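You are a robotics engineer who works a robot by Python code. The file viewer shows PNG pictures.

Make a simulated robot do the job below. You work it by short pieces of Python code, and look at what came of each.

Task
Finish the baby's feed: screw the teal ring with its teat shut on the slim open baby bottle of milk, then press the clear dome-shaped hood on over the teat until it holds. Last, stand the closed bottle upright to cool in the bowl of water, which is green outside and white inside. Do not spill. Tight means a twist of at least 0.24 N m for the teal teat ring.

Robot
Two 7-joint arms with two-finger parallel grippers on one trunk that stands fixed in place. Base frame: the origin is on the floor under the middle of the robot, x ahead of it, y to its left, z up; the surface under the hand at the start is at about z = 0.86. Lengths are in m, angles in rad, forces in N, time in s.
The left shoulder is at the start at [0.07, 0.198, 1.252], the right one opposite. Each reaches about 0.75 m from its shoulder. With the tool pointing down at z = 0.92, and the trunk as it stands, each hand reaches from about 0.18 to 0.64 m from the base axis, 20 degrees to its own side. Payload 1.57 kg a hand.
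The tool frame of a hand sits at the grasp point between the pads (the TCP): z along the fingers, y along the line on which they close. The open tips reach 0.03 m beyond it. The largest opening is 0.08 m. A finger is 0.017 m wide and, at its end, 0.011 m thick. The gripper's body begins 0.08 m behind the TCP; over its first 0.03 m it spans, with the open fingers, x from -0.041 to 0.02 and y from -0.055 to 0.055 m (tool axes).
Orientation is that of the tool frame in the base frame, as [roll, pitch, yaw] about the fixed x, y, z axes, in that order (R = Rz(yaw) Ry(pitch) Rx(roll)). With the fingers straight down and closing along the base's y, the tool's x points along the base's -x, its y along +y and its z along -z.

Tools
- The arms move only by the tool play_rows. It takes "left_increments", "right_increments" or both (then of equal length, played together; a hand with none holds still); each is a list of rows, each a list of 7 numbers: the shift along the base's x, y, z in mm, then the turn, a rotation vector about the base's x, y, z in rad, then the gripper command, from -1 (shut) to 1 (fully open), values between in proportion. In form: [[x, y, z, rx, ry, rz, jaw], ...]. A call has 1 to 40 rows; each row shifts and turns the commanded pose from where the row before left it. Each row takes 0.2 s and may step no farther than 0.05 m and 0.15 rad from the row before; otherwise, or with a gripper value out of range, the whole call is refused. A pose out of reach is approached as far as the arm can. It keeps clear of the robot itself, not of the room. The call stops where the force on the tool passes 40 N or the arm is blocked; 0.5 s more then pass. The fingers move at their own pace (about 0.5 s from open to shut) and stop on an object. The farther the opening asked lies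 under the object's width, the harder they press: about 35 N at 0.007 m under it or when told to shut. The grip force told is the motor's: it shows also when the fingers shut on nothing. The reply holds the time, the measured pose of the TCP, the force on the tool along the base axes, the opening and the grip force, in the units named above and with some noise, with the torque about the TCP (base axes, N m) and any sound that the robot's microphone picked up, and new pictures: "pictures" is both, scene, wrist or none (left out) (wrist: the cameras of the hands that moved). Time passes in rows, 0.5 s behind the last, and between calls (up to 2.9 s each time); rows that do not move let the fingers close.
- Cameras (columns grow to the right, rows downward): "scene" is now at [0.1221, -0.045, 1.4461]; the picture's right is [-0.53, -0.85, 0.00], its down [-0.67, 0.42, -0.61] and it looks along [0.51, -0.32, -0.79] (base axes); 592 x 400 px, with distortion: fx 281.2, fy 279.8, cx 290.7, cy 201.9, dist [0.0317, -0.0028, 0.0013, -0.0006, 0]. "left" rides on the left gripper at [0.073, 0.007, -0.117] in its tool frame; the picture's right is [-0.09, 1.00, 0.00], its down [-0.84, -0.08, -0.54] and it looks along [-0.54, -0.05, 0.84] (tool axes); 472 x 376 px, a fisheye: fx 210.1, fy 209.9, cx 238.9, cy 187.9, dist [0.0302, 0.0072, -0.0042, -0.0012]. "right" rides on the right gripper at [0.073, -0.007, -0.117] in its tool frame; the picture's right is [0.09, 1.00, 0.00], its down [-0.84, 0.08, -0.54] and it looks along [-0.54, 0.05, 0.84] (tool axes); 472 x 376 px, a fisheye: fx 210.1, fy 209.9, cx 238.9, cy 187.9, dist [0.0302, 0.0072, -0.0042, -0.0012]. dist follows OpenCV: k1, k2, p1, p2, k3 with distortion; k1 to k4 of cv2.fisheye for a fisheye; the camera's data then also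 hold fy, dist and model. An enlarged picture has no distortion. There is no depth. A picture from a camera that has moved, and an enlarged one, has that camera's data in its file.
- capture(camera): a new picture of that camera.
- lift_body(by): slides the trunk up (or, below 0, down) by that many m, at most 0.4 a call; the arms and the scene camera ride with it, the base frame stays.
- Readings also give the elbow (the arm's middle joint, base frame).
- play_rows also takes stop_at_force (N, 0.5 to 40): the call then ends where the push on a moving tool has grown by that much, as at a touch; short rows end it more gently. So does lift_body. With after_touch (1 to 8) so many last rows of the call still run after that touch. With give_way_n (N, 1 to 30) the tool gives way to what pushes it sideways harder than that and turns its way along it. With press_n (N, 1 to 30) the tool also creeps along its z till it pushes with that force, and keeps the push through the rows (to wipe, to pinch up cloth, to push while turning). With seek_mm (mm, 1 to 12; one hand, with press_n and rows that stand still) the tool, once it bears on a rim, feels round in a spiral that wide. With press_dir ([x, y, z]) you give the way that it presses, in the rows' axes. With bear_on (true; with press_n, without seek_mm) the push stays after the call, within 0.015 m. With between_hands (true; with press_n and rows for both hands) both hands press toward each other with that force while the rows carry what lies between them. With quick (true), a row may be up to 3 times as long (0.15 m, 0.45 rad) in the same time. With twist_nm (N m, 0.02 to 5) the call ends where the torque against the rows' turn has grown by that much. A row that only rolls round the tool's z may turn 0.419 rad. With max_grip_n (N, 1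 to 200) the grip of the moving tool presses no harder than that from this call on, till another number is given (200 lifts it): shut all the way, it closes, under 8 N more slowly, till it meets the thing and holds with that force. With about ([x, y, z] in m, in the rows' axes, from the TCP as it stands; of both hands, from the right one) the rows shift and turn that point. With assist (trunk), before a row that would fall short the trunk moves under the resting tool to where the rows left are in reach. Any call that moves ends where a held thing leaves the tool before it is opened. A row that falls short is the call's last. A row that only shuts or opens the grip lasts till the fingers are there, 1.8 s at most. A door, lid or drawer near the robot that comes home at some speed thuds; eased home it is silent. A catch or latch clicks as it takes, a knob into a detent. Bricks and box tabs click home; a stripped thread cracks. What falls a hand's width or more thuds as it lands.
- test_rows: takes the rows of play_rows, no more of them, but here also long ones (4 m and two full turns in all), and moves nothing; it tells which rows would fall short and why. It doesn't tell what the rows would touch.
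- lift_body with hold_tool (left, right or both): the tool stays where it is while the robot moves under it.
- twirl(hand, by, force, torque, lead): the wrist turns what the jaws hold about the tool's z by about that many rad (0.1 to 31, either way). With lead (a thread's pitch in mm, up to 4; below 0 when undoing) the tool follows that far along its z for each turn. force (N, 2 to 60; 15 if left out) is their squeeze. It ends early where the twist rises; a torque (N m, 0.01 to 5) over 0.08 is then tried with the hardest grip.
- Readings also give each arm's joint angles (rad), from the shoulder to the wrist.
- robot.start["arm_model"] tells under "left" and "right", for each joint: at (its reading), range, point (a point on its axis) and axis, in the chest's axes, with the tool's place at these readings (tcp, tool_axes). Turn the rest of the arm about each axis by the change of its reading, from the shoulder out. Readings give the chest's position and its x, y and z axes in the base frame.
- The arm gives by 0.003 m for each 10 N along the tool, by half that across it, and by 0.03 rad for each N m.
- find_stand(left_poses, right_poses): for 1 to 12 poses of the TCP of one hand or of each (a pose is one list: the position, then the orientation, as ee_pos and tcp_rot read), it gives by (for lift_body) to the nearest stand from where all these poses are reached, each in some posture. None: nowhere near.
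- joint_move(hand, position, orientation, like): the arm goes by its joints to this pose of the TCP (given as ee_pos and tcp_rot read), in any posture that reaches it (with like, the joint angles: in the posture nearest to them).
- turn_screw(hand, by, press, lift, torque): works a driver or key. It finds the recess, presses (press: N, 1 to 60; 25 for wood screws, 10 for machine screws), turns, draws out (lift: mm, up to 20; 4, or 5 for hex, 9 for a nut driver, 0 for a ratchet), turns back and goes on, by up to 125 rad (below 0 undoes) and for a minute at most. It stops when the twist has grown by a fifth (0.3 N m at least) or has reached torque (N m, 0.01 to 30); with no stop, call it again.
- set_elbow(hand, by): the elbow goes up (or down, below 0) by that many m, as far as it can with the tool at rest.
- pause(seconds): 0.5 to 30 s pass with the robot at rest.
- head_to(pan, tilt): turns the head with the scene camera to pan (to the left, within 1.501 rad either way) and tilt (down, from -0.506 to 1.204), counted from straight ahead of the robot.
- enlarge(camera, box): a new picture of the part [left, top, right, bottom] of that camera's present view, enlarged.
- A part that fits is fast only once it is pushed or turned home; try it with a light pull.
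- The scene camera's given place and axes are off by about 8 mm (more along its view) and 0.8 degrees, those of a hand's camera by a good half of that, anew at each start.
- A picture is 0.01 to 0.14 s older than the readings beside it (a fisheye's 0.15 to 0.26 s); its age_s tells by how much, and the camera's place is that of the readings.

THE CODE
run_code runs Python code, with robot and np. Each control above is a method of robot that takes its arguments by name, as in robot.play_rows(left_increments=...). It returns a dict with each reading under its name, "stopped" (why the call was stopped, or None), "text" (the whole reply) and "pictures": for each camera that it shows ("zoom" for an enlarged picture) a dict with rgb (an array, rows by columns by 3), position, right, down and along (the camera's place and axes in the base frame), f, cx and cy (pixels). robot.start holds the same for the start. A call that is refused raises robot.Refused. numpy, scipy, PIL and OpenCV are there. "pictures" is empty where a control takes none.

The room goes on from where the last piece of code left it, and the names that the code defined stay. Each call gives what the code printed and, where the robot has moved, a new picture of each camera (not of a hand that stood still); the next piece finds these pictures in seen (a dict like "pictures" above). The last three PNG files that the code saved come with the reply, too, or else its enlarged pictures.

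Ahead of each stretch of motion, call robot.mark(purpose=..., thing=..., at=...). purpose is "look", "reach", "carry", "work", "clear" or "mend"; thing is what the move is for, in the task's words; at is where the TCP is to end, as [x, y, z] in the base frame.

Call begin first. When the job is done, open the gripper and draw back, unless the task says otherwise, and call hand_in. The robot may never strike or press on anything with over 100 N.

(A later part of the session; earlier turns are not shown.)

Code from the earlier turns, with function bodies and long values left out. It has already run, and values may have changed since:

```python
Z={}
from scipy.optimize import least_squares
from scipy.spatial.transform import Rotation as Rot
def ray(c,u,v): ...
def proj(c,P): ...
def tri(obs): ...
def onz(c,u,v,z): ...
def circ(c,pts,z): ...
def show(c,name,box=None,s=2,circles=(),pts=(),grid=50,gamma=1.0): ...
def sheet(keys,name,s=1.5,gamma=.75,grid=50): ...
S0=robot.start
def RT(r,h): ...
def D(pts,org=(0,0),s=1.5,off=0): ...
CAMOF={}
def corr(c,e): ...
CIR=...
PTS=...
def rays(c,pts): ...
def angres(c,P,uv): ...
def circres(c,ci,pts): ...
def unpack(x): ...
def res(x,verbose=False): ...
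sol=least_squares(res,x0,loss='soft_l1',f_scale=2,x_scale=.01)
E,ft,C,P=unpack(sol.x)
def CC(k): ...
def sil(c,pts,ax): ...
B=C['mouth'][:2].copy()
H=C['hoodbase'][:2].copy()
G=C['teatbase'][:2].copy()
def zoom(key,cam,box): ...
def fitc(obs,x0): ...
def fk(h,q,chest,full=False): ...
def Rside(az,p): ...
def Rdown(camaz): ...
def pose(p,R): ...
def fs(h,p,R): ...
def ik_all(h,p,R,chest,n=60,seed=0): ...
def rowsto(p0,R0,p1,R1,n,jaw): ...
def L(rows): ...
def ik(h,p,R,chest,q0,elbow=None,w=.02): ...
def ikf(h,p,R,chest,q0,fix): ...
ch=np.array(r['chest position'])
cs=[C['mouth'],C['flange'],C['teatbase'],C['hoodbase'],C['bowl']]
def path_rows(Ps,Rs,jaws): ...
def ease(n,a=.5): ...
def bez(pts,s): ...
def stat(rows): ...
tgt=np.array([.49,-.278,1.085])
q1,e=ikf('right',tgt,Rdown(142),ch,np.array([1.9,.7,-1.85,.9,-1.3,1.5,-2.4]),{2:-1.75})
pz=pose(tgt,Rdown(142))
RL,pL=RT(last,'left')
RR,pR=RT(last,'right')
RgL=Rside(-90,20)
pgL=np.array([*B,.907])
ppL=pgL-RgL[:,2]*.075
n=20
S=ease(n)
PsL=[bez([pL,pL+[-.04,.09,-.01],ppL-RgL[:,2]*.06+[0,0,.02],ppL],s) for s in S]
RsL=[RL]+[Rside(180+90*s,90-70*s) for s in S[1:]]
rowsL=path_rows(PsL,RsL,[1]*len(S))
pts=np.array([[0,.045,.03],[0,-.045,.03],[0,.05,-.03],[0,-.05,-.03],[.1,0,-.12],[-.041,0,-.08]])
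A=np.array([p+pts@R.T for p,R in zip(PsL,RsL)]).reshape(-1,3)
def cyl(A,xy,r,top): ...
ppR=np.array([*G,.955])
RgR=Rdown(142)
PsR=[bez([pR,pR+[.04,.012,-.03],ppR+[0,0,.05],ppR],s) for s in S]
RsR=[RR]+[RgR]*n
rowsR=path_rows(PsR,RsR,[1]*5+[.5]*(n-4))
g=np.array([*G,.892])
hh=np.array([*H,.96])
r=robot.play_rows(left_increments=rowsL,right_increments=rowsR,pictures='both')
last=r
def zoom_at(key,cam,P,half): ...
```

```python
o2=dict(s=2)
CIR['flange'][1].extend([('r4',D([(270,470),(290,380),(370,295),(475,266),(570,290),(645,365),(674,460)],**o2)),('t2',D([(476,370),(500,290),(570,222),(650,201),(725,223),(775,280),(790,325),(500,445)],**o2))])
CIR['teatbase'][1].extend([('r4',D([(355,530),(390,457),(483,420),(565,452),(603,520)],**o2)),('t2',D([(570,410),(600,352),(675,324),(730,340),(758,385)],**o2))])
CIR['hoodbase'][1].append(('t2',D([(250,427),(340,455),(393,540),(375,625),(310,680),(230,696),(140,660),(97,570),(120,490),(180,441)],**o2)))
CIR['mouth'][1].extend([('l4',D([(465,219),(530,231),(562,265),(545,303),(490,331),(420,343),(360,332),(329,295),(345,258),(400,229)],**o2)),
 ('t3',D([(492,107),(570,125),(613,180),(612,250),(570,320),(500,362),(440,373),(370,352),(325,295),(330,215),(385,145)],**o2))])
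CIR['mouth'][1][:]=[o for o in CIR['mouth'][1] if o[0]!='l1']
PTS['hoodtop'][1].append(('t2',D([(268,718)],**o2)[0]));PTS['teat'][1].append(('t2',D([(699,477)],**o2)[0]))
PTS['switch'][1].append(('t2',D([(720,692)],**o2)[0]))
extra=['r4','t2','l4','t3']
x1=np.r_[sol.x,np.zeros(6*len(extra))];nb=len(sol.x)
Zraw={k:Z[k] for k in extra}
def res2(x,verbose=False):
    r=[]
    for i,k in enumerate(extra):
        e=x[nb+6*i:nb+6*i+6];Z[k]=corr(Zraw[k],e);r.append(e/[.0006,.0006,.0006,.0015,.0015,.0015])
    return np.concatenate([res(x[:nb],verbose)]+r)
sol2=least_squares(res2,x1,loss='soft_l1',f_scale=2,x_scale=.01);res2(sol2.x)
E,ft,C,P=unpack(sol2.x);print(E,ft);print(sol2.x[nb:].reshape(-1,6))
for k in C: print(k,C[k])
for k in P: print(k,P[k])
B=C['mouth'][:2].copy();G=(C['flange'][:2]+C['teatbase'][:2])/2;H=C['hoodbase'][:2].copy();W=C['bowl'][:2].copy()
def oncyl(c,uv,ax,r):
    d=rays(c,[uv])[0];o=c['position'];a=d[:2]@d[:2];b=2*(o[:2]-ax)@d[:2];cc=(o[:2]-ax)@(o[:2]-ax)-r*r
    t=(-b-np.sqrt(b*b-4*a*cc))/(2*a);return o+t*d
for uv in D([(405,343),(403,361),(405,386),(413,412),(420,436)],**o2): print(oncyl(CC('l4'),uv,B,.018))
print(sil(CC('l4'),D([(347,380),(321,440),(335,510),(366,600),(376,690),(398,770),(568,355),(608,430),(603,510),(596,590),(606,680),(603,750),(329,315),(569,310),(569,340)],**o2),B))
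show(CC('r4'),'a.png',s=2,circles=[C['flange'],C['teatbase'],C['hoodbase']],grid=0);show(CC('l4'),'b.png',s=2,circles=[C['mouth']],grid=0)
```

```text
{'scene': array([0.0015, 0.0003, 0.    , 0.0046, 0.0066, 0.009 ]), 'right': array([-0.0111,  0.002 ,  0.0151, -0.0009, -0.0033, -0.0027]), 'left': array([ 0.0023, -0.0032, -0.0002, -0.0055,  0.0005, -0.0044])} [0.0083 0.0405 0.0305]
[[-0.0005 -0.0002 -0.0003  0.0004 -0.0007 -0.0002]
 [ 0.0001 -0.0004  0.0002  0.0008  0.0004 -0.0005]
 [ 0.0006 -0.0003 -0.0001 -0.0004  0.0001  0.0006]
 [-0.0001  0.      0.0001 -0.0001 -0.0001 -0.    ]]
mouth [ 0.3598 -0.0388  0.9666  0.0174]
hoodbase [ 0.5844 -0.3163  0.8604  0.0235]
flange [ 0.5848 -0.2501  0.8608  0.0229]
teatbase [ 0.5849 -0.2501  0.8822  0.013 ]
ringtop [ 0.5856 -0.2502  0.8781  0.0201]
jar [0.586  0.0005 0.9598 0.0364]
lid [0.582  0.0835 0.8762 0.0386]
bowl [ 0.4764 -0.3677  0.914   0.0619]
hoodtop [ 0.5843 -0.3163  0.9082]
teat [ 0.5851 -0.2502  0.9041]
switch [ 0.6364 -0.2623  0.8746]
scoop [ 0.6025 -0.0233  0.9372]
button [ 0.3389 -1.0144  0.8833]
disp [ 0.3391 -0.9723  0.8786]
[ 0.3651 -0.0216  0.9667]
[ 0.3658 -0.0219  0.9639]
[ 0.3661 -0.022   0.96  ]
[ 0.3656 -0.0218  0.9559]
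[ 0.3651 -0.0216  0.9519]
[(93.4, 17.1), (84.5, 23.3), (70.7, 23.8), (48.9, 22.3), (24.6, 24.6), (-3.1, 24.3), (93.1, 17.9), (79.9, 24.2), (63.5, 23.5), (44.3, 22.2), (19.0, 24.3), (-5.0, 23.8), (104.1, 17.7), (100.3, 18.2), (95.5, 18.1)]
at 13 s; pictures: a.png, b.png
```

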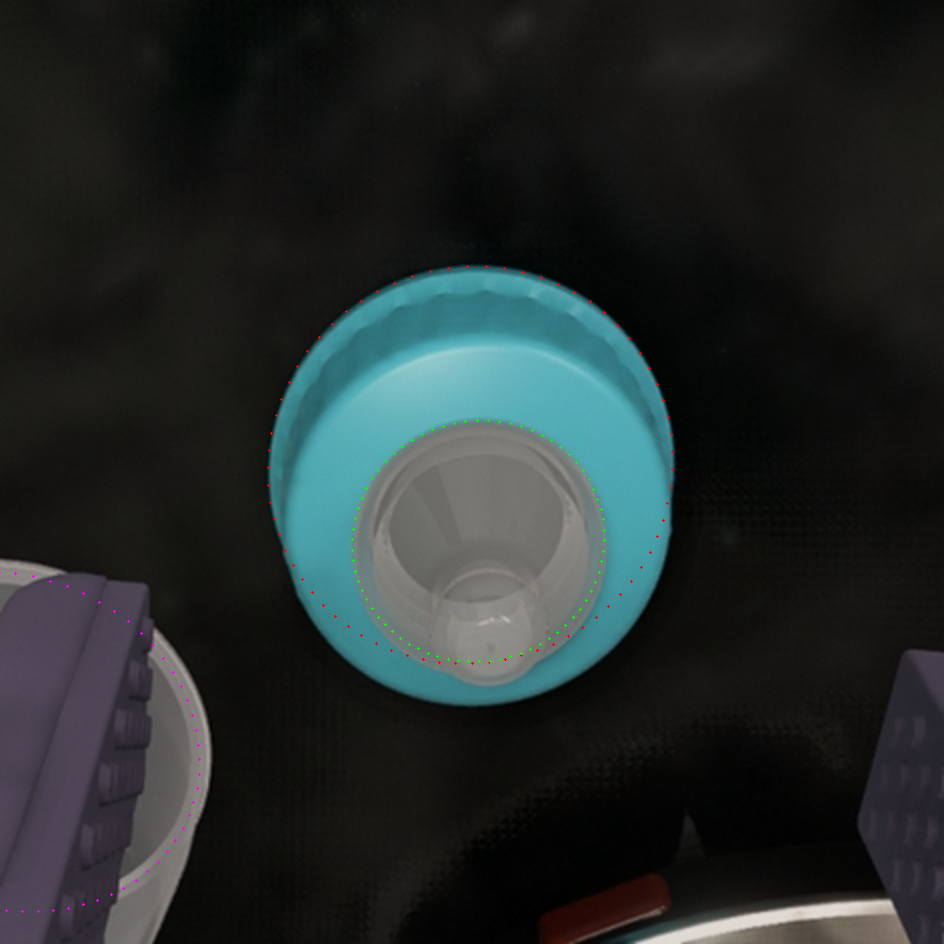

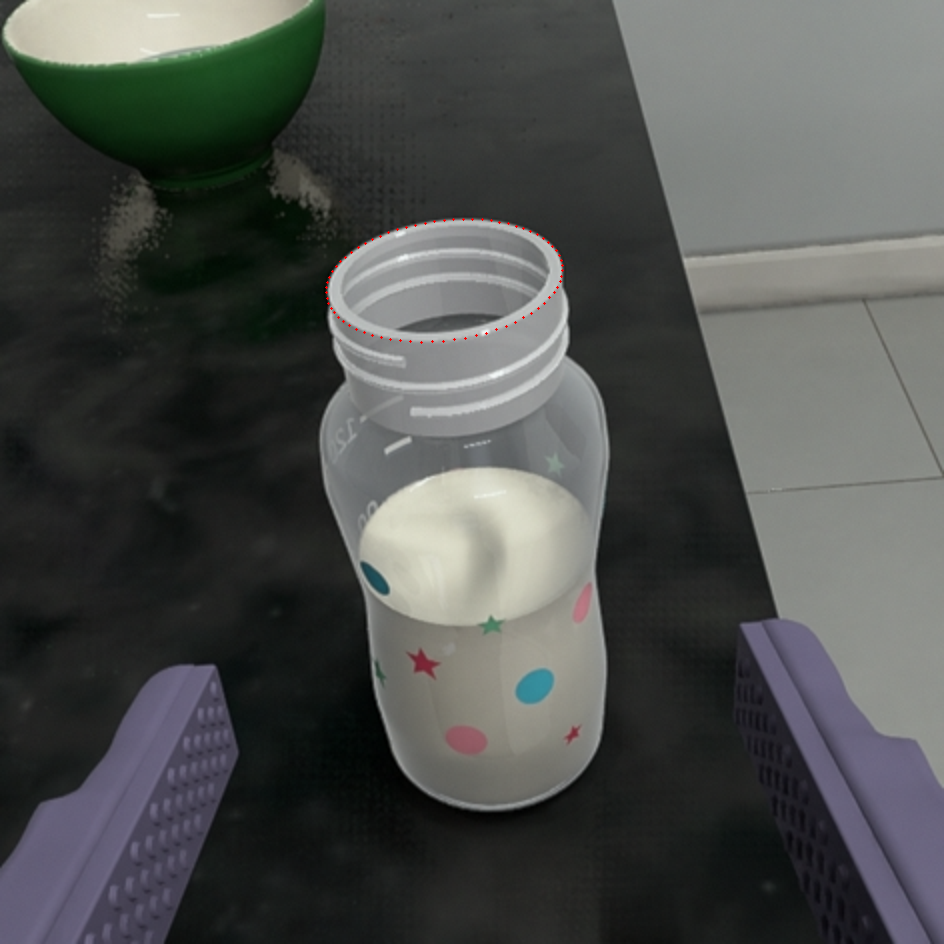

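```python
def line_rows(r,h,p1,R1,n,jaw,a=.6):
    R0,p0=RT(r,h);S=ease(n,a);rv=Rot.from_matrix(R1@R0.T).as_rotvec()
    jw=jaw if hasattr(jaw,'__len__') else [jaw]*n
    return L([[*((np.array(p1)-p0)*1000*(S[i+1]-S[i])),*(rv*(S[i+1]-S[i])),jw[i]] for i in range(n)])
def brief(r,keys=('ee_pos','tcp_rot','ft_force','moment','gripper_width','gripper_force','joint angles')):
    print('t',r.get('t'),'stopped',r['stopped'])
    for h in('left','right'): print(h,*[f"{k}={r[h+'_'+k]}" for k in keys])
    for l in r['text'].split('\n'):
        if not l.startswith(('t:','left_','right_','trunk travel','chest','head')): print('  >',l)
pgL=np.array([*B,.906]);gR=np.array([*G,.8958])
rl=line_rows(last,'left',pgL,RgL,10,[1]*4+[.7]*6);rr=line_rows(last,'right',gR,RgR,10,.45)
r=robot.play_rows(left_increments=rl,right_increments=rr,pictures='both');brief(r);last=r
zoom_at('r5','right',[*G,.875],60);zoom_at('l5','left',[*B,.92],105)
show(CC('r5'),'a.png',s=2,circles=[C['flange'],C['teatbase'],C['hoodbase']],grid=0);show(CC('l5'),'b.png',s=2,circles=[C['mouth']],grid=0)
```

```text
t 14.9 stopped None
left ee_pos=[0.3599, -0.0402, 0.9073] tcp_rot=[3.14, -1.224, -1.575] ft_force=[-0.2, -1.0, -0.7] moment=[-0.01, 0.0, 0.03] gripper_width=0.068 gripper_force=0.1 joint angles=[1.232, 0.956, -1.712, 2.107, 2.426, -0.361, 1.785]
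right ee_pos=[0.5857, -0.2512, 0.8955] tcp_rot=[-3.137, -0.003, 2.474] ft_force=[-0.1, -0.2, 0.5] moment=[-0.01, -0.01, 0.05] gripper_width=0.0581 gripper_force=0.0 joint angles=[1.487, 0.492, -1.717, 0.536, -1.449, 1.412, -2.436]
  > left joints allow a turn about the tool's z of: [5.061, -1.571]
  > right joints allow a turn about the tool's z of: [5.411, -0.524]
at 15 s; pictures: scene, right, left, a.png, b.png
```

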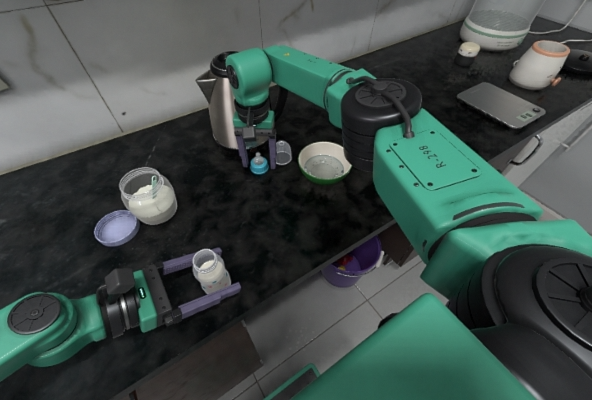

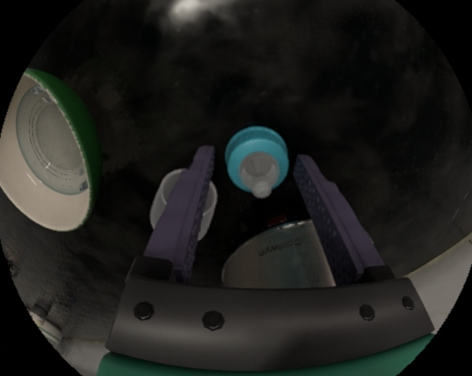

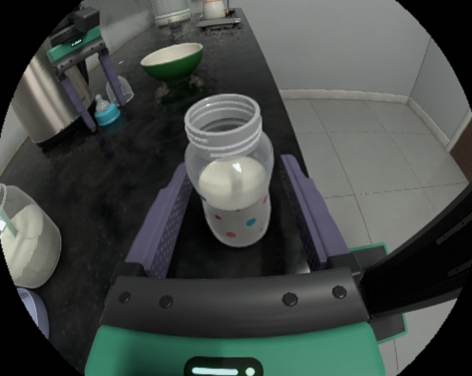

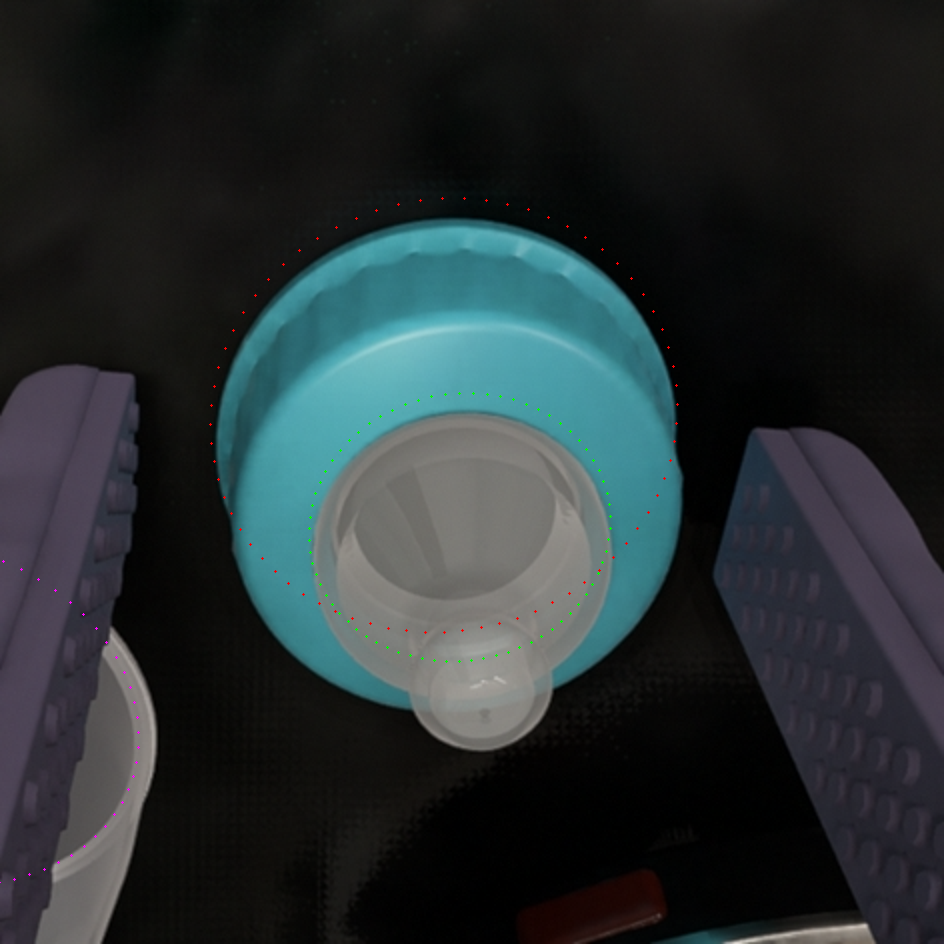

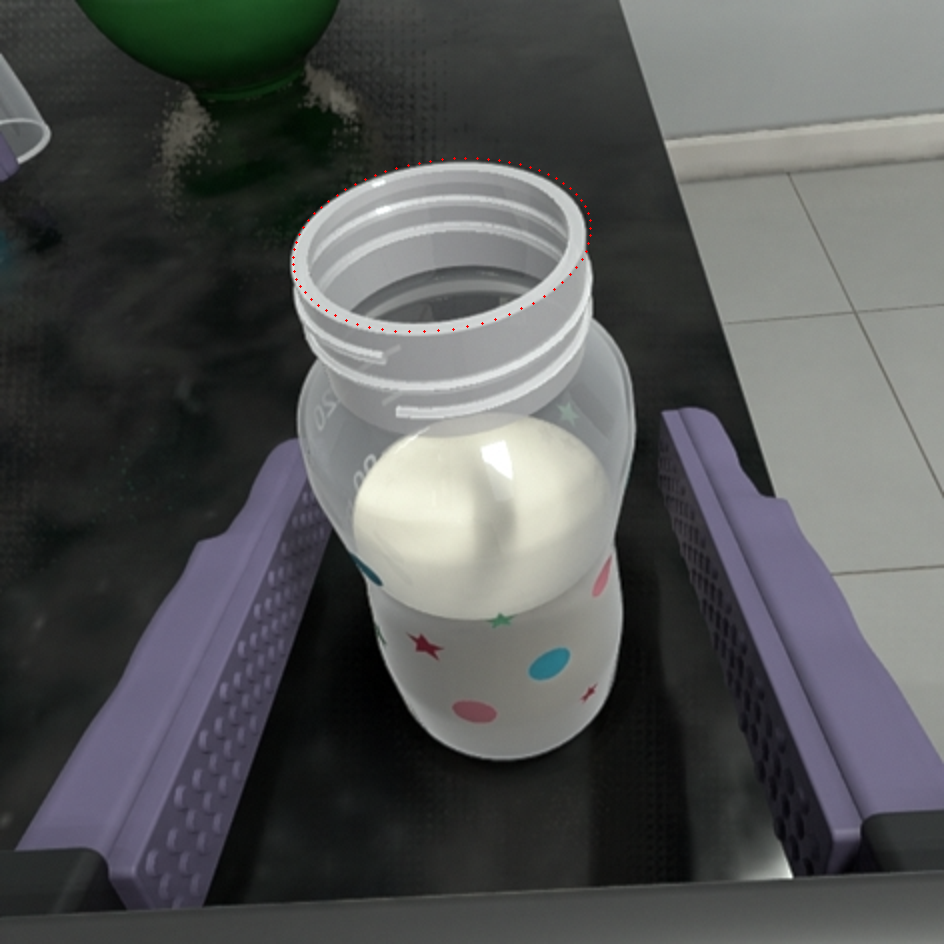

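```python
def cam_in_tool(r,h):
    R,p=RT(r,h);c=r['pictures'][h]
    return R.T@(np.array(c['position'])-p),R.T@np.stack([c['right'],c['down'],c['along']],1)
for h in('right','left'):
    for rr_ in(S0,last):
        t,M=cam_in_tool(rr_,h);print(h,t,M.T.round(4).tolist())
CT={h:cam_in_tool(S0,h) for h in('right','left')}
def CTool(k):
    h=CAMOF[k];t,M=CT[h];d=dict(Z[k]);d['position']=t;d['right'],d['down'],d['along']=M.T
    return corr(d,E[h])
def fit_tool(c,obs,x0):
    # obs: list of (pts,dz,r) circles on a common axis parallel to tool z ; x=(x,y,z)
    s=least_squares(lambda x:np.concatenate([circres(c,np.array([x[0],x[1],x[2]+dz,rad]),p) for p,dz,rad in obs])/.001,x0,x_scale=.01);return s.x,s.fun.round(1)
fl=D([(217,440),(240,345),(320,260),(450,219),(560,243),(640,315),(675,410)],**o2);tb=D([(315,540),(345,465),(400,423),(467,410),(550,436),(603,505)],**o2)
print(fit_tool(CTool('r5'),[(fl,0,.0229),(tb,-.0214,.013)],[0,0,.035]))
c=CTool('r5');print(circ(c,fl,.035),circ(c,tb,.0136))
print(proj(c,[[sx*ft[0],sy*(.029+.0005),ft[2]] for sy in(-1,1) for sx in(1,-1)])*2)
print(Z['r5']['position'],last['pictures']['right']['position'])
```

```text
right [ 0.0741 -0.007  -0.1165] [[0.0915, 0.9959, 0.0013], [-0.8367, 0.0775, -0.5422], [-0.54, 0.0486, 0.8403]]
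right [ 0.0719 -0.0074 -0.1155] [[0.0933, 0.9956, -0.0014], [-0.836, 0.0777, -0.5433], [-0.5408, 0.0519, 0.8396]]
left [ 0.0737  0.0068 -0.1163] [[-0.0901, 0.9959, 0.002], [-0.8359, -0.0745, -0.5439], [-0.5415, -0.0507, 0.8391]]
left [ 0.0726  0.0068 -0.1186] [[-0.0929, 0.9957, -0.0024], [-0.8361, -0.0792, -0.5428], [-0.5406, -0.0485, 0.8399]]
(array([0.0011, 0.001 , 0.0362]), array([-0.1,  0.3, -0.6,  0.1,  0.2, -0.8,  1.4, -0.6,  0.1,  1.1,  0.3,
       -1.3, -0.1]))
(array([0.0015, 0.0009]), np.float64(0.0228), np.float64(0.08)) (array([0.0018, 0.0007]), np.float64(0.0128), np.float64(0.08))
[[137.1953 372.9887]
 [132.381  530.1957]
 [752.598  427.8763]
 [711.9441 579.1548]]
[ 0.5252 -0.2123  1.0112] [ 0.5252 -0.2123  1.0112]
at 15 s; pictures: none, as the robot has not moved
```

```python
rl=[[.3,.5,-.5,0,0,0,.7]]+[[0,0,0,0,0,0,-1]]*2;rr=[[-.5,1.3,0,0,0,0,.45]]+[[0,0,0,0,0,0,-1]]*2
HIST=[S0,last]
r=robot.play_rows(left_increments=rl,right_increments=rr,max_grip_n=25,pictures='both');brief(r);last=r;HIST.append(r)
for i in range(3):
    c=robot.capture(camera='right');print({k:v for k,v in c.items() if k in('t','right_ee_pos','right_tcp_rot')},c['pictures']['right']['position'])
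zoom_at('r6','right',[*G,.875],60);zoom_at('l6','left',[*B,.92],105)
show(CC('r6'),'a.png',s=2,circles=[C['flange'],C['teatbase'],C['hoodbase']],grid=0);show(CC('l6'),'b.png',s=2,circles=[C['mouth']],grid=0)
```

```text
t 16.6 stopped None
left ee_pos=[0.3594, -0.0387, 0.9066] tcp_rot=[-3.138, -1.227, -1.581] ft_force=[0.5, 0.1, 2.2] moment=[0.02, 0.02, -0.02] gripper_width=0.0475 gripper_force=23.6 joint angles=[1.218, 0.96, -1.698, 2.1, 2.433, -0.37, 1.772]
right ee_pos=[0.5839, -0.2509, 0.8952] tcp_rot=[3.14, -0.005, 2.477] ft_force=[-0.5, 0.4, -0.5] moment=[-0.01, 0.01, 0.0] gripper_width=0.0405 gripper_force=21.1 joint angles=[1.485, 0.499, -1.716, 0.546, -1.447, 1.41, -2.433]
  > left joints allow a turn about the tool's z of: [5.061, -1.571]
  > right joints allow a turn about the tool's z of: [5.411, -0.524]
{} [ 0.5222 -0.2127  1.0126]
{} [ 0.5222 -0.2127  1.0126]
{} [ 0.5222 -0.2127  1.0126]
at 17 s; pictures: scene, right, left, a.png, b.png
```

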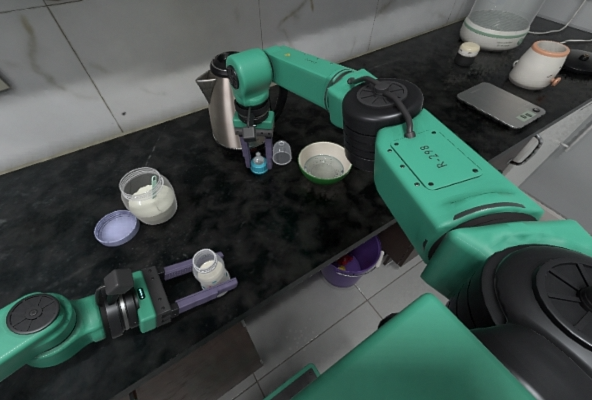

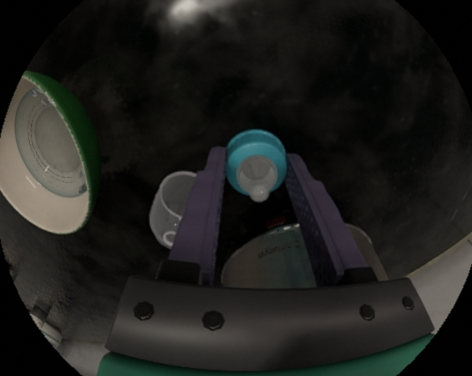

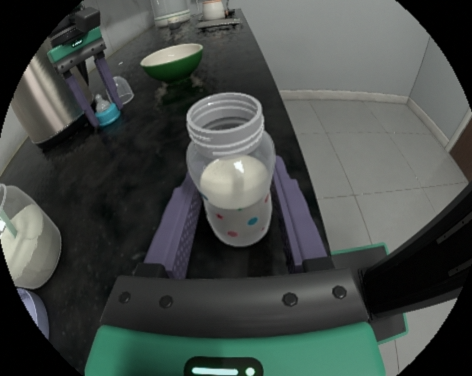

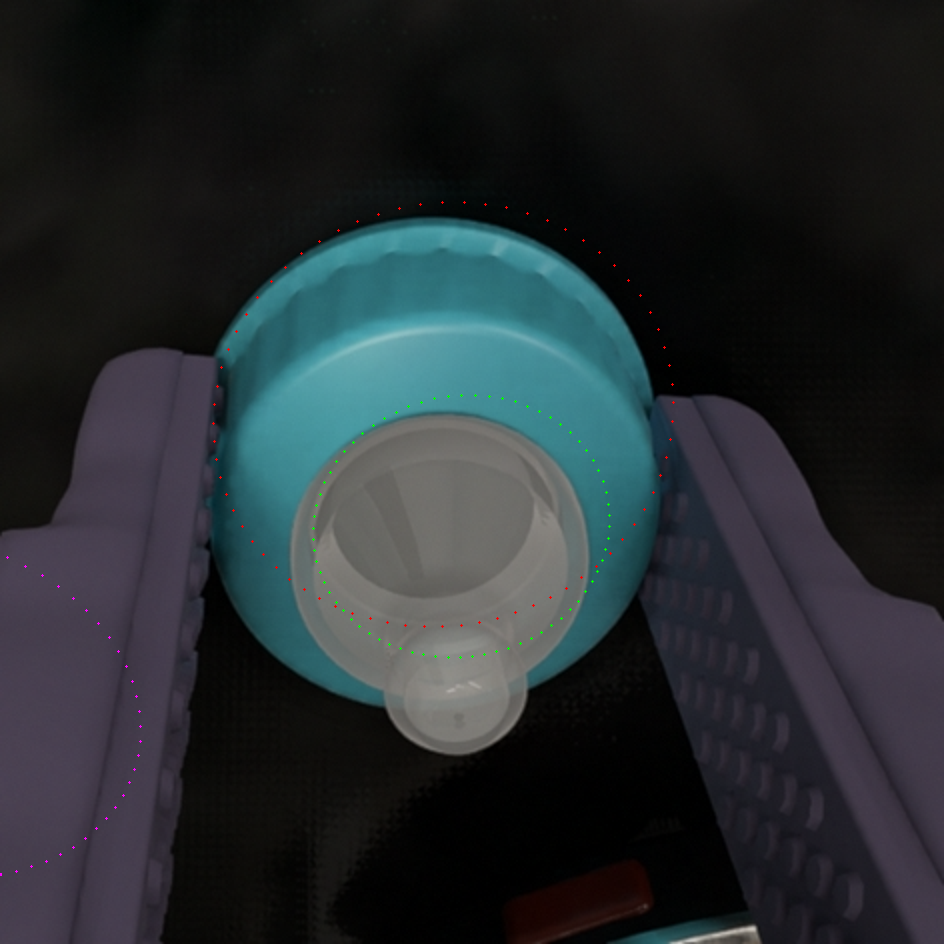

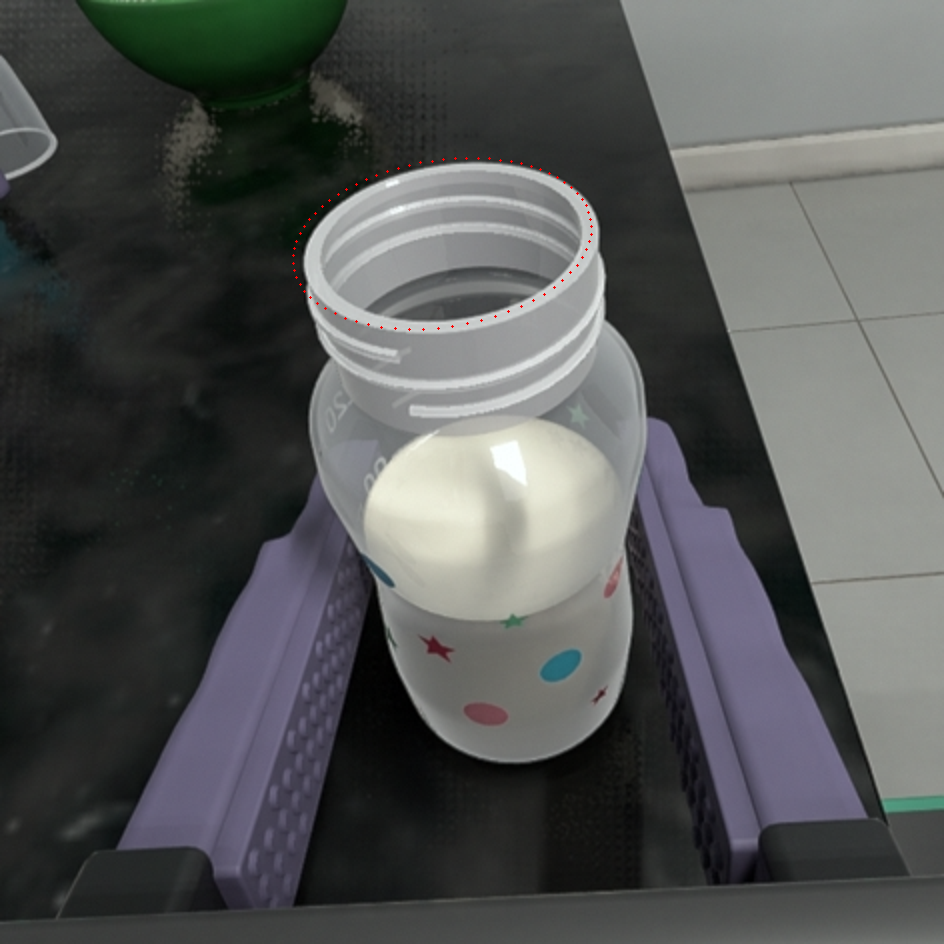

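```python
fl=D([(222,345),(260,290),(340,236),(435,218),(540,243),(615,312),(652,395)],**o2);tb=D([(292,545),(322,468),(378,426),(443,413),(528,440),(582,510)],**o2)
print(fit_tool(CTool('r6'),[(fl,0,.0229),(tb,-.0214,.013)],[0,0,.035]))
RR,pR=RT(last,'right')
hov=np.array([*B,1.016]);n=24;S=ease(n,.7)
Ps=[bez([pR,pR+[0,0,.09],pR+[-.06,.05,.17],hov+[.04,-.035,.06],hov+[0,0,.035],hov],s) for s in S]
Rs=[RR]+[Rdown(142+(215-142)*np.clip((s-.12)/.8,0,1)) for s in S[1:]]
rr=path_rows(Ps,Rs,[-1]*(n+1));print(stat(rr));print(np.array(Ps)[::2].round(3))
t=robot.test_rows(right_increments=rr)['text'];print(t)
if t.startswith('every'):
    robot.mark(purpose='carry',thing='teal ring with its teat',at=[float(B[0]),float(B[1]),0.995])
    r=robot.play_rows(right_increments=rr,pictures='both');brief(r);last=r;HIST.append(r)
    zoom_at('r7','right',[*B,.98],60);zoom_at('l7','left',[*B,.975],65);zoom_at('s7','scene',[*B,.97],33)
    for k,nm in(('r7','a'),('l7','b'),('s7','c')): show(CC(k),nm+'.png',s=2,circles=[C['mouth']],grid=0)
```

```text
(array([-0.0011, -0.0001,  0.0353]), array([-1.6, -0.1,  1. ,  1. ,  0.8, -1.7,  0.9, -0.1, -0.1,  0.5,  0. ,
       -1.8,  0.4]))
(24, np.float64(28.9), np.float64(0.089))
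[[ 0.584 -0.251  0.895]
 [ 0.583 -0.25   0.912]
 [ 0.578 -0.246  0.939]
 [ 0.564 -0.233  0.972]
 [ 0.54  -0.211  1.003]
 [ 0.505 -0.178  1.03 ]
 [ 0.466 -0.14   1.047]
 [ 0.427 -0.103  1.054]
 [ 0.396 -0.073  1.052]
 [ 0.375 -0.053  1.043]
 [ 0.364 -0.043  1.033]
 [ 0.36  -0.039  1.023]
 [ 0.36  -0.039  1.016]]
every row is in reach
t 21.7 stopped None
left ee_pos=[0.3594, -0.0383, 0.9066] tcp_rot=[-3.138, -1.227, -1.581] ft_force=[0.0, -0.6, 2.8] moment=[0.01, 0.04, -0.02] gripper_width=0.0475 gripper_force=23.4 joint angles=[1.211, 0.956, -1.695, 2.094, 2.435, -0.372, 1.765]
right ee_pos=[0.3599, -0.0381, 1.0165] tcp_rot=[3.141, 0.002, -2.527] ft_force=[0.6, 0.3, -0.3] moment=[0.0, 0.02, 0.01] gripper_width=0.0402 gripper_force=19.9 joint angles=[1.77, 0.6, -1.616, 1.826, -1.398, 1.59, -2.531]
  > right joints allow a turn about the tool's z of: [5.934, -0.349]
at 22 s; pictures: scene, right, a.png, b.png, c.png
```

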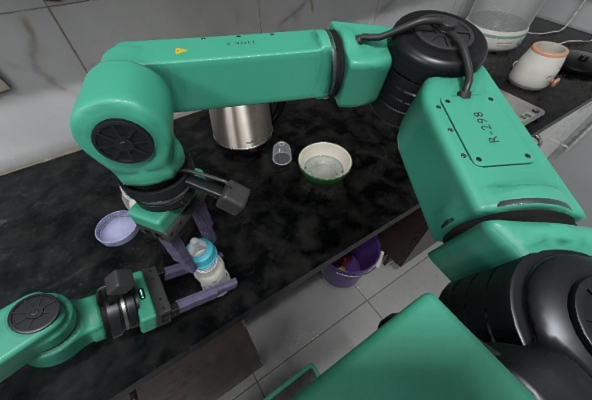

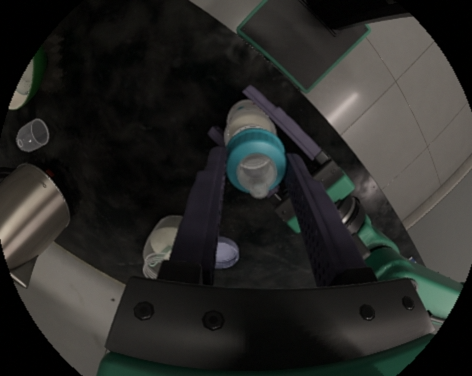

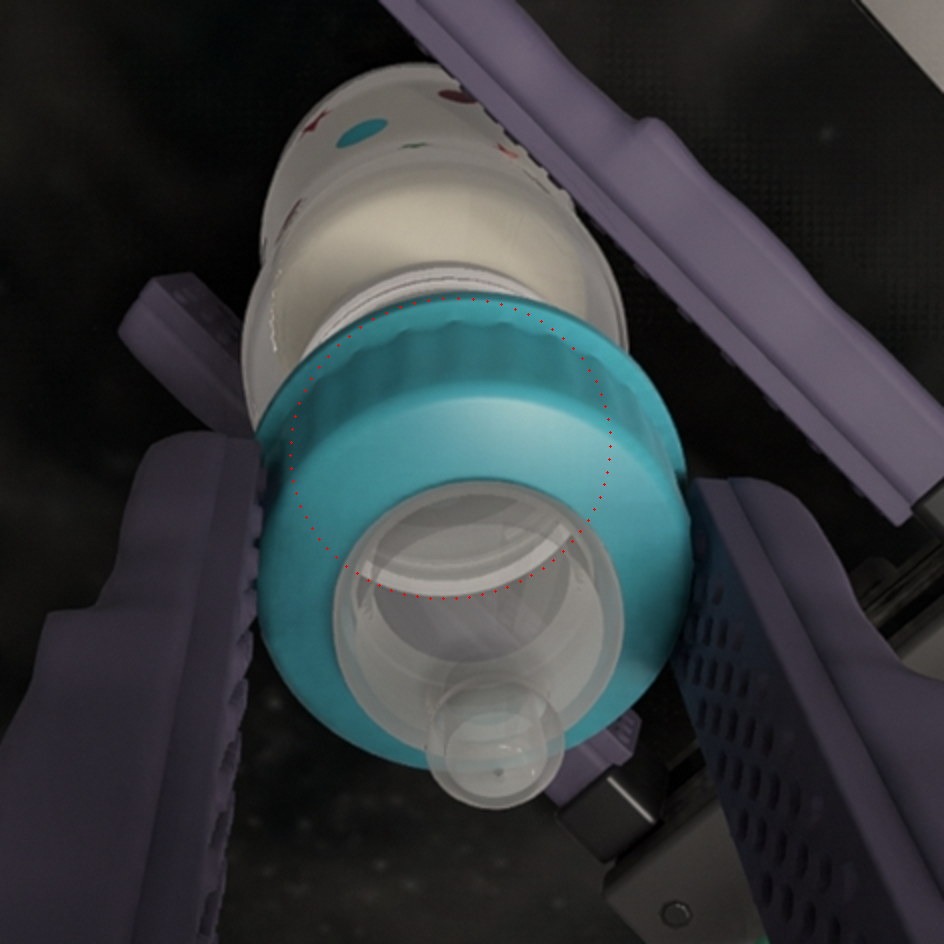

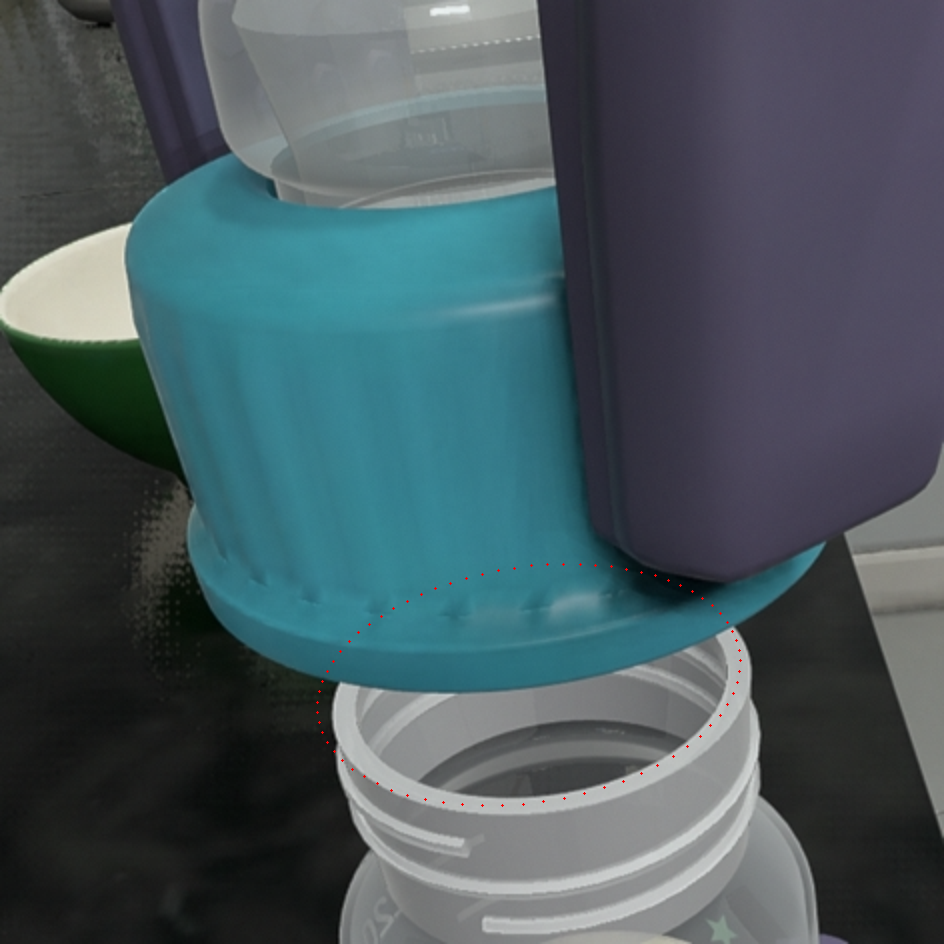

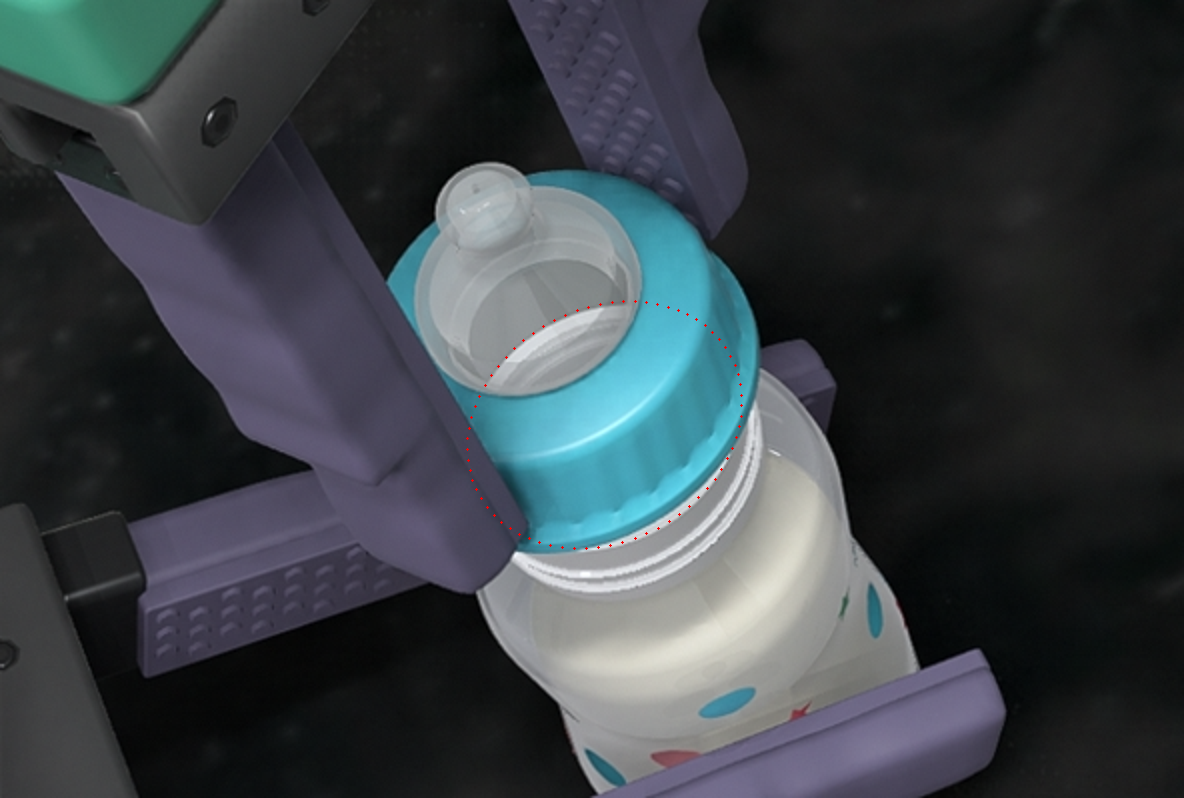

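```python
obs_ring={'l7':[(D([(203,585),(260,648),(350,682),(470,692),(600,676),(710,636),(790,585)],**o2),0,.0229)],
 's7':[(D([(525,552),(590,546),(660,512),(720,455),(752,395),(759,350)],**o2),0,.0229),(D([(470,388),(520,395),(580,377),(625,335),(641,285)],**o2),.0214,.013)],
 'r7':[(D([(262,428),(300,368),(380,313),(475,293),(570,314),(645,375),(684,460)],**o2),0,.0229),(D([(335,605),(362,538),(418,495),(482,480),(562,505),(616,570)],**o2),.0214,.013)]}
obs_m={'l7':[(D([(333,718),(360,773),(420,803),(510,813),(610,797),(690,760),(740,710),(751,672),(735,632)],**o2),0,.0174)],
 's7':[(D([(490,376),(530,338),(580,312),(625,303),(570,551),(640,535),(700,490),(740,430)],**o2)[:4],0,.0174)],
 'r7':[(D([(362,580),(400,593),(445,597),(500,587),(545,562),(572,538)],**o2),0,.0174)]}
def relfit(oa,ob,a0,b0,zb=None):
    keys=list(oa)
    def f(x):
        r=[]
        for i,k in enumerate(keys):
            e=x[6+6*i:12+6*i];c=corr(CC(k),e);r.append(e/[.001,.001,.001,.003,.003,.003])
            for o,p in((oa,x[:3]),(ob,x[3:6])):
                for pts,dz,rad in o.get(k,[]): r.append(circres(c,np.array([p[0],p[1],p[2]+dz,rad]),pts)*2*c['f']/1.5)
        if zb: r.append([(x[5]-zb)/.0007])
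        return np.concatenate(r)
    s=least_squares(f,np.r_[a0,b0,np.zeros(6*len(keys))],x_scale=.01,loss='soft_l1')
    cov=np.linalg.inv(s.jac.T@s.jac);J=np.c_[-np.eye(3),np.eye(3)]
    print('a',s.x[:3],'b',s.x[3:6],'b-a mm',(s.x[3:6]-s.x[:3])*1000,'sd',np.sqrt(np.diag(J@cov[:6,:6]@J.T))*1000,'rms',np.sqrt(np.mean(s.fun**2)).round(2));return s.x[:3],s.x[3:6]
ra,mb=relfit(obs_ring,obs_m,[*B,.981],[*B,.9666],.9666)
print(fit_tool(CTool('r7'),[(p,-dz,rad) for p,dz,rad in obs_ring['r7']],[0,0,.035]))
```

```text
a [ 0.3591 -0.0381  0.9799] b [ 0.3597 -0.039   0.9659] b-a mm [  0.5583  -0.9153 -14.01  ] sd [0.1271 0.1545 0.1325] rms 0.92
(array([-0.0013,  0.0002,  0.0387]), array([-1.4, -0.1, -0. ,  0.8,  0.7, -0.6,  0.2,  0.7,  0.1,  0. ,  0.6,
       -1.6,  0.4]))
at 22 s; pictures: none, as the robot has not moved
```

```python
rr=[[.4,-.6,-4,0,0,0,-1],[.2,-.3,-4,0,0,0,-1],[0,0,-3,0,0,0,-1]]+[[0,0,-1.5,0,0,0,-1]]*11
r=robot.play_rows(right_increments=rr,stop_at_force=4,pictures='both');brief(r);last=r;HIST.append(r)
zoom_at('l7','left',[*B,.97],70);zoom_at('s7','scene',[*B,.96],33)
for k,nm in(('l7','b'),('s7','c')): show(CC(k),nm+'.png',s=2,circles=[(*mb,.0174)],grid=0)
```

```text
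t 23.5 stopped stopped in row 7 (right hand): the force on the tool changed by as much as was asked; the commanded pose now lies on the row's line, as far along as the tool got
left ee_pos=[0.3594, -0.0382, 0.9066] tcp_rot=[-3.138, -1.227, -1.581] ft_force=[-0.7, -0.7, 2.7] moment=[-0.02, 0.12, -0.01] gripper_width=0.0475 gripper_force=23.4 joint angles=[1.211, 0.956, -1.695, 2.093, 2.435, -0.372, 1.765]
right ee_pos=[0.361, -0.038, 1.0033] tcp_rot=[3.141, 0.002, -2.527] ft_force=[-1.1, -0.1, 0.8] moment=[-0.03, 0.11, -0.01] gripper_width=0.0402 gripper_force=19.5 joint angles=[1.745, 0.606, -1.63, 1.833, -1.422, 1.569, -2.532]
  > right joints allow a turn about the tool's z of: [5.585, -0.349]
  > stopped in row 7 (right hand): the force on the tool changed by as much as was asked; the commanded pose now lies on the row's line, as far along as the tool got
at 24 s; pictures: scene, right, b.png, c.png
```

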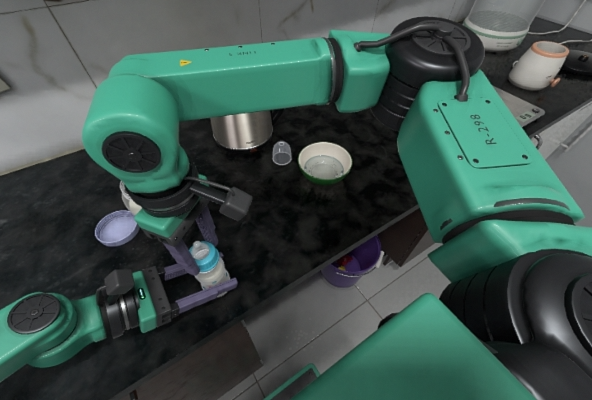

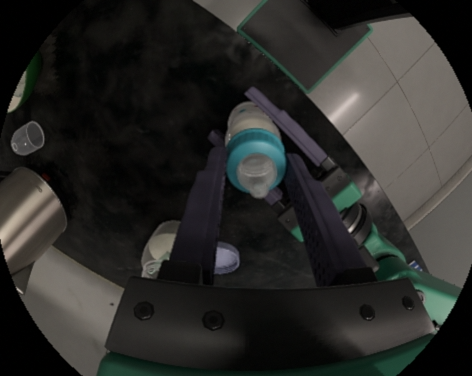

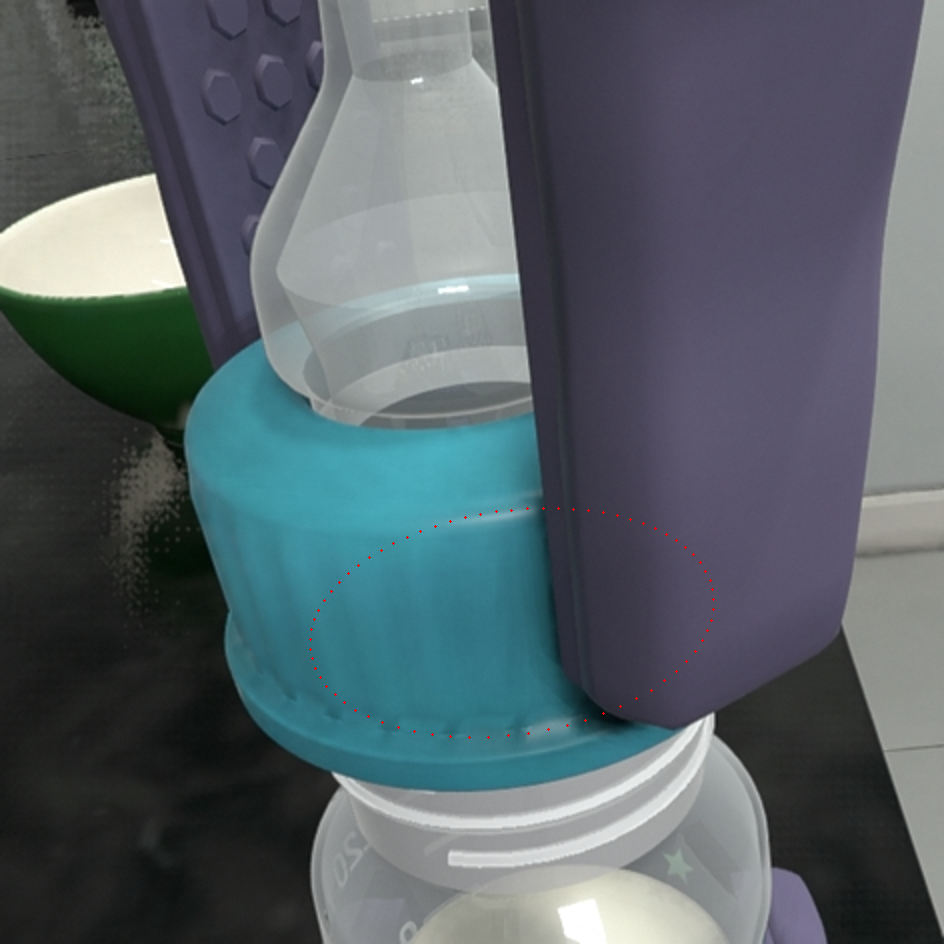

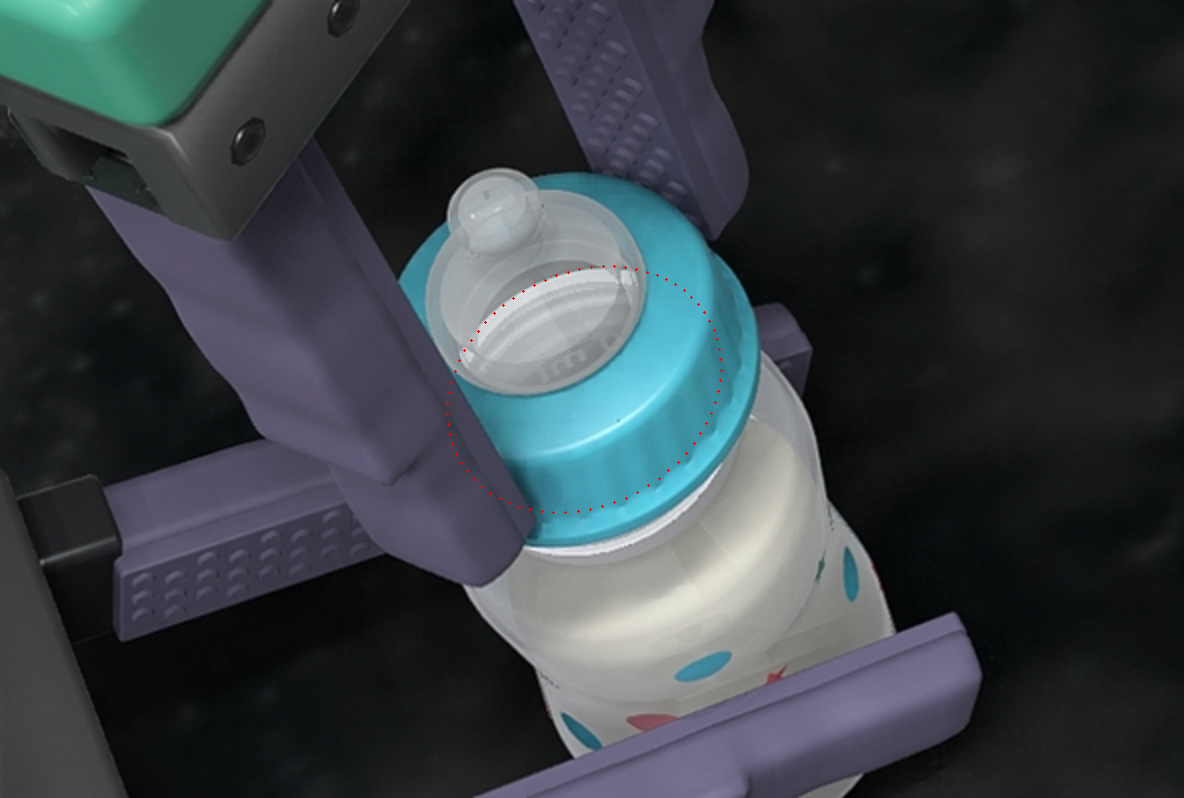

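```python
zoom_at('r7','right',[*B,.97],55)
show(CC('r7'),'a.png',s=2,circles=[(*mb,.0174)],grid=0)
obs_ring={'l7':[(D([(232,680),(275,738),(350,776),(445,790),(540,780),(620,758),(675,731)],**o2),0,.0229)],
 's7':[(D([(527,545),(590,542),(660,510),(720,455),(752,395),(759,350)],**o2),0,.0229),(D([(475,385),(528,395),(585,377),(630,335),(646,285)],**o2),.0214,.013)]}
obs_m={'s7':[(D([(463,350),(500,310),(550,280),(605,268)],**o2),0,.0174)],
 'l7':[(D([(357,820),(400,868),(445,886),(620,868),(675,830),(699,785)],**o2),-.0145,.0174)]}
ra,mb2=relfit(obs_ring,obs_m,[*B,.967],[*B,.9666],.9662)
print(sil(CC('l7'),D([(311,870),(768,850),(225,645),(232,680),(714,720)],**o2),mb2[:2]))
show(CC('l7'),'b.png',s=2,circles=[(*mb2,.0174),(*ra,.0229),(*mb2[:2],mb2[2]-.0145,.0174)],grid=0)
```

```text
a [ 0.3608 -0.039   0.967 ] b [ 0.3603 -0.0388  0.9653] b-a mm [-0.5608  0.2326 -1.7076] sd [0.1705 0.3099 0.3158] rms 0.76
[(86.1, 23.3), (79.6, 23.8), (110.4, 23.0), (107.4, 23.5), (94.4, 18.1)]
at 24 s; pictures: a.png, b.png
```

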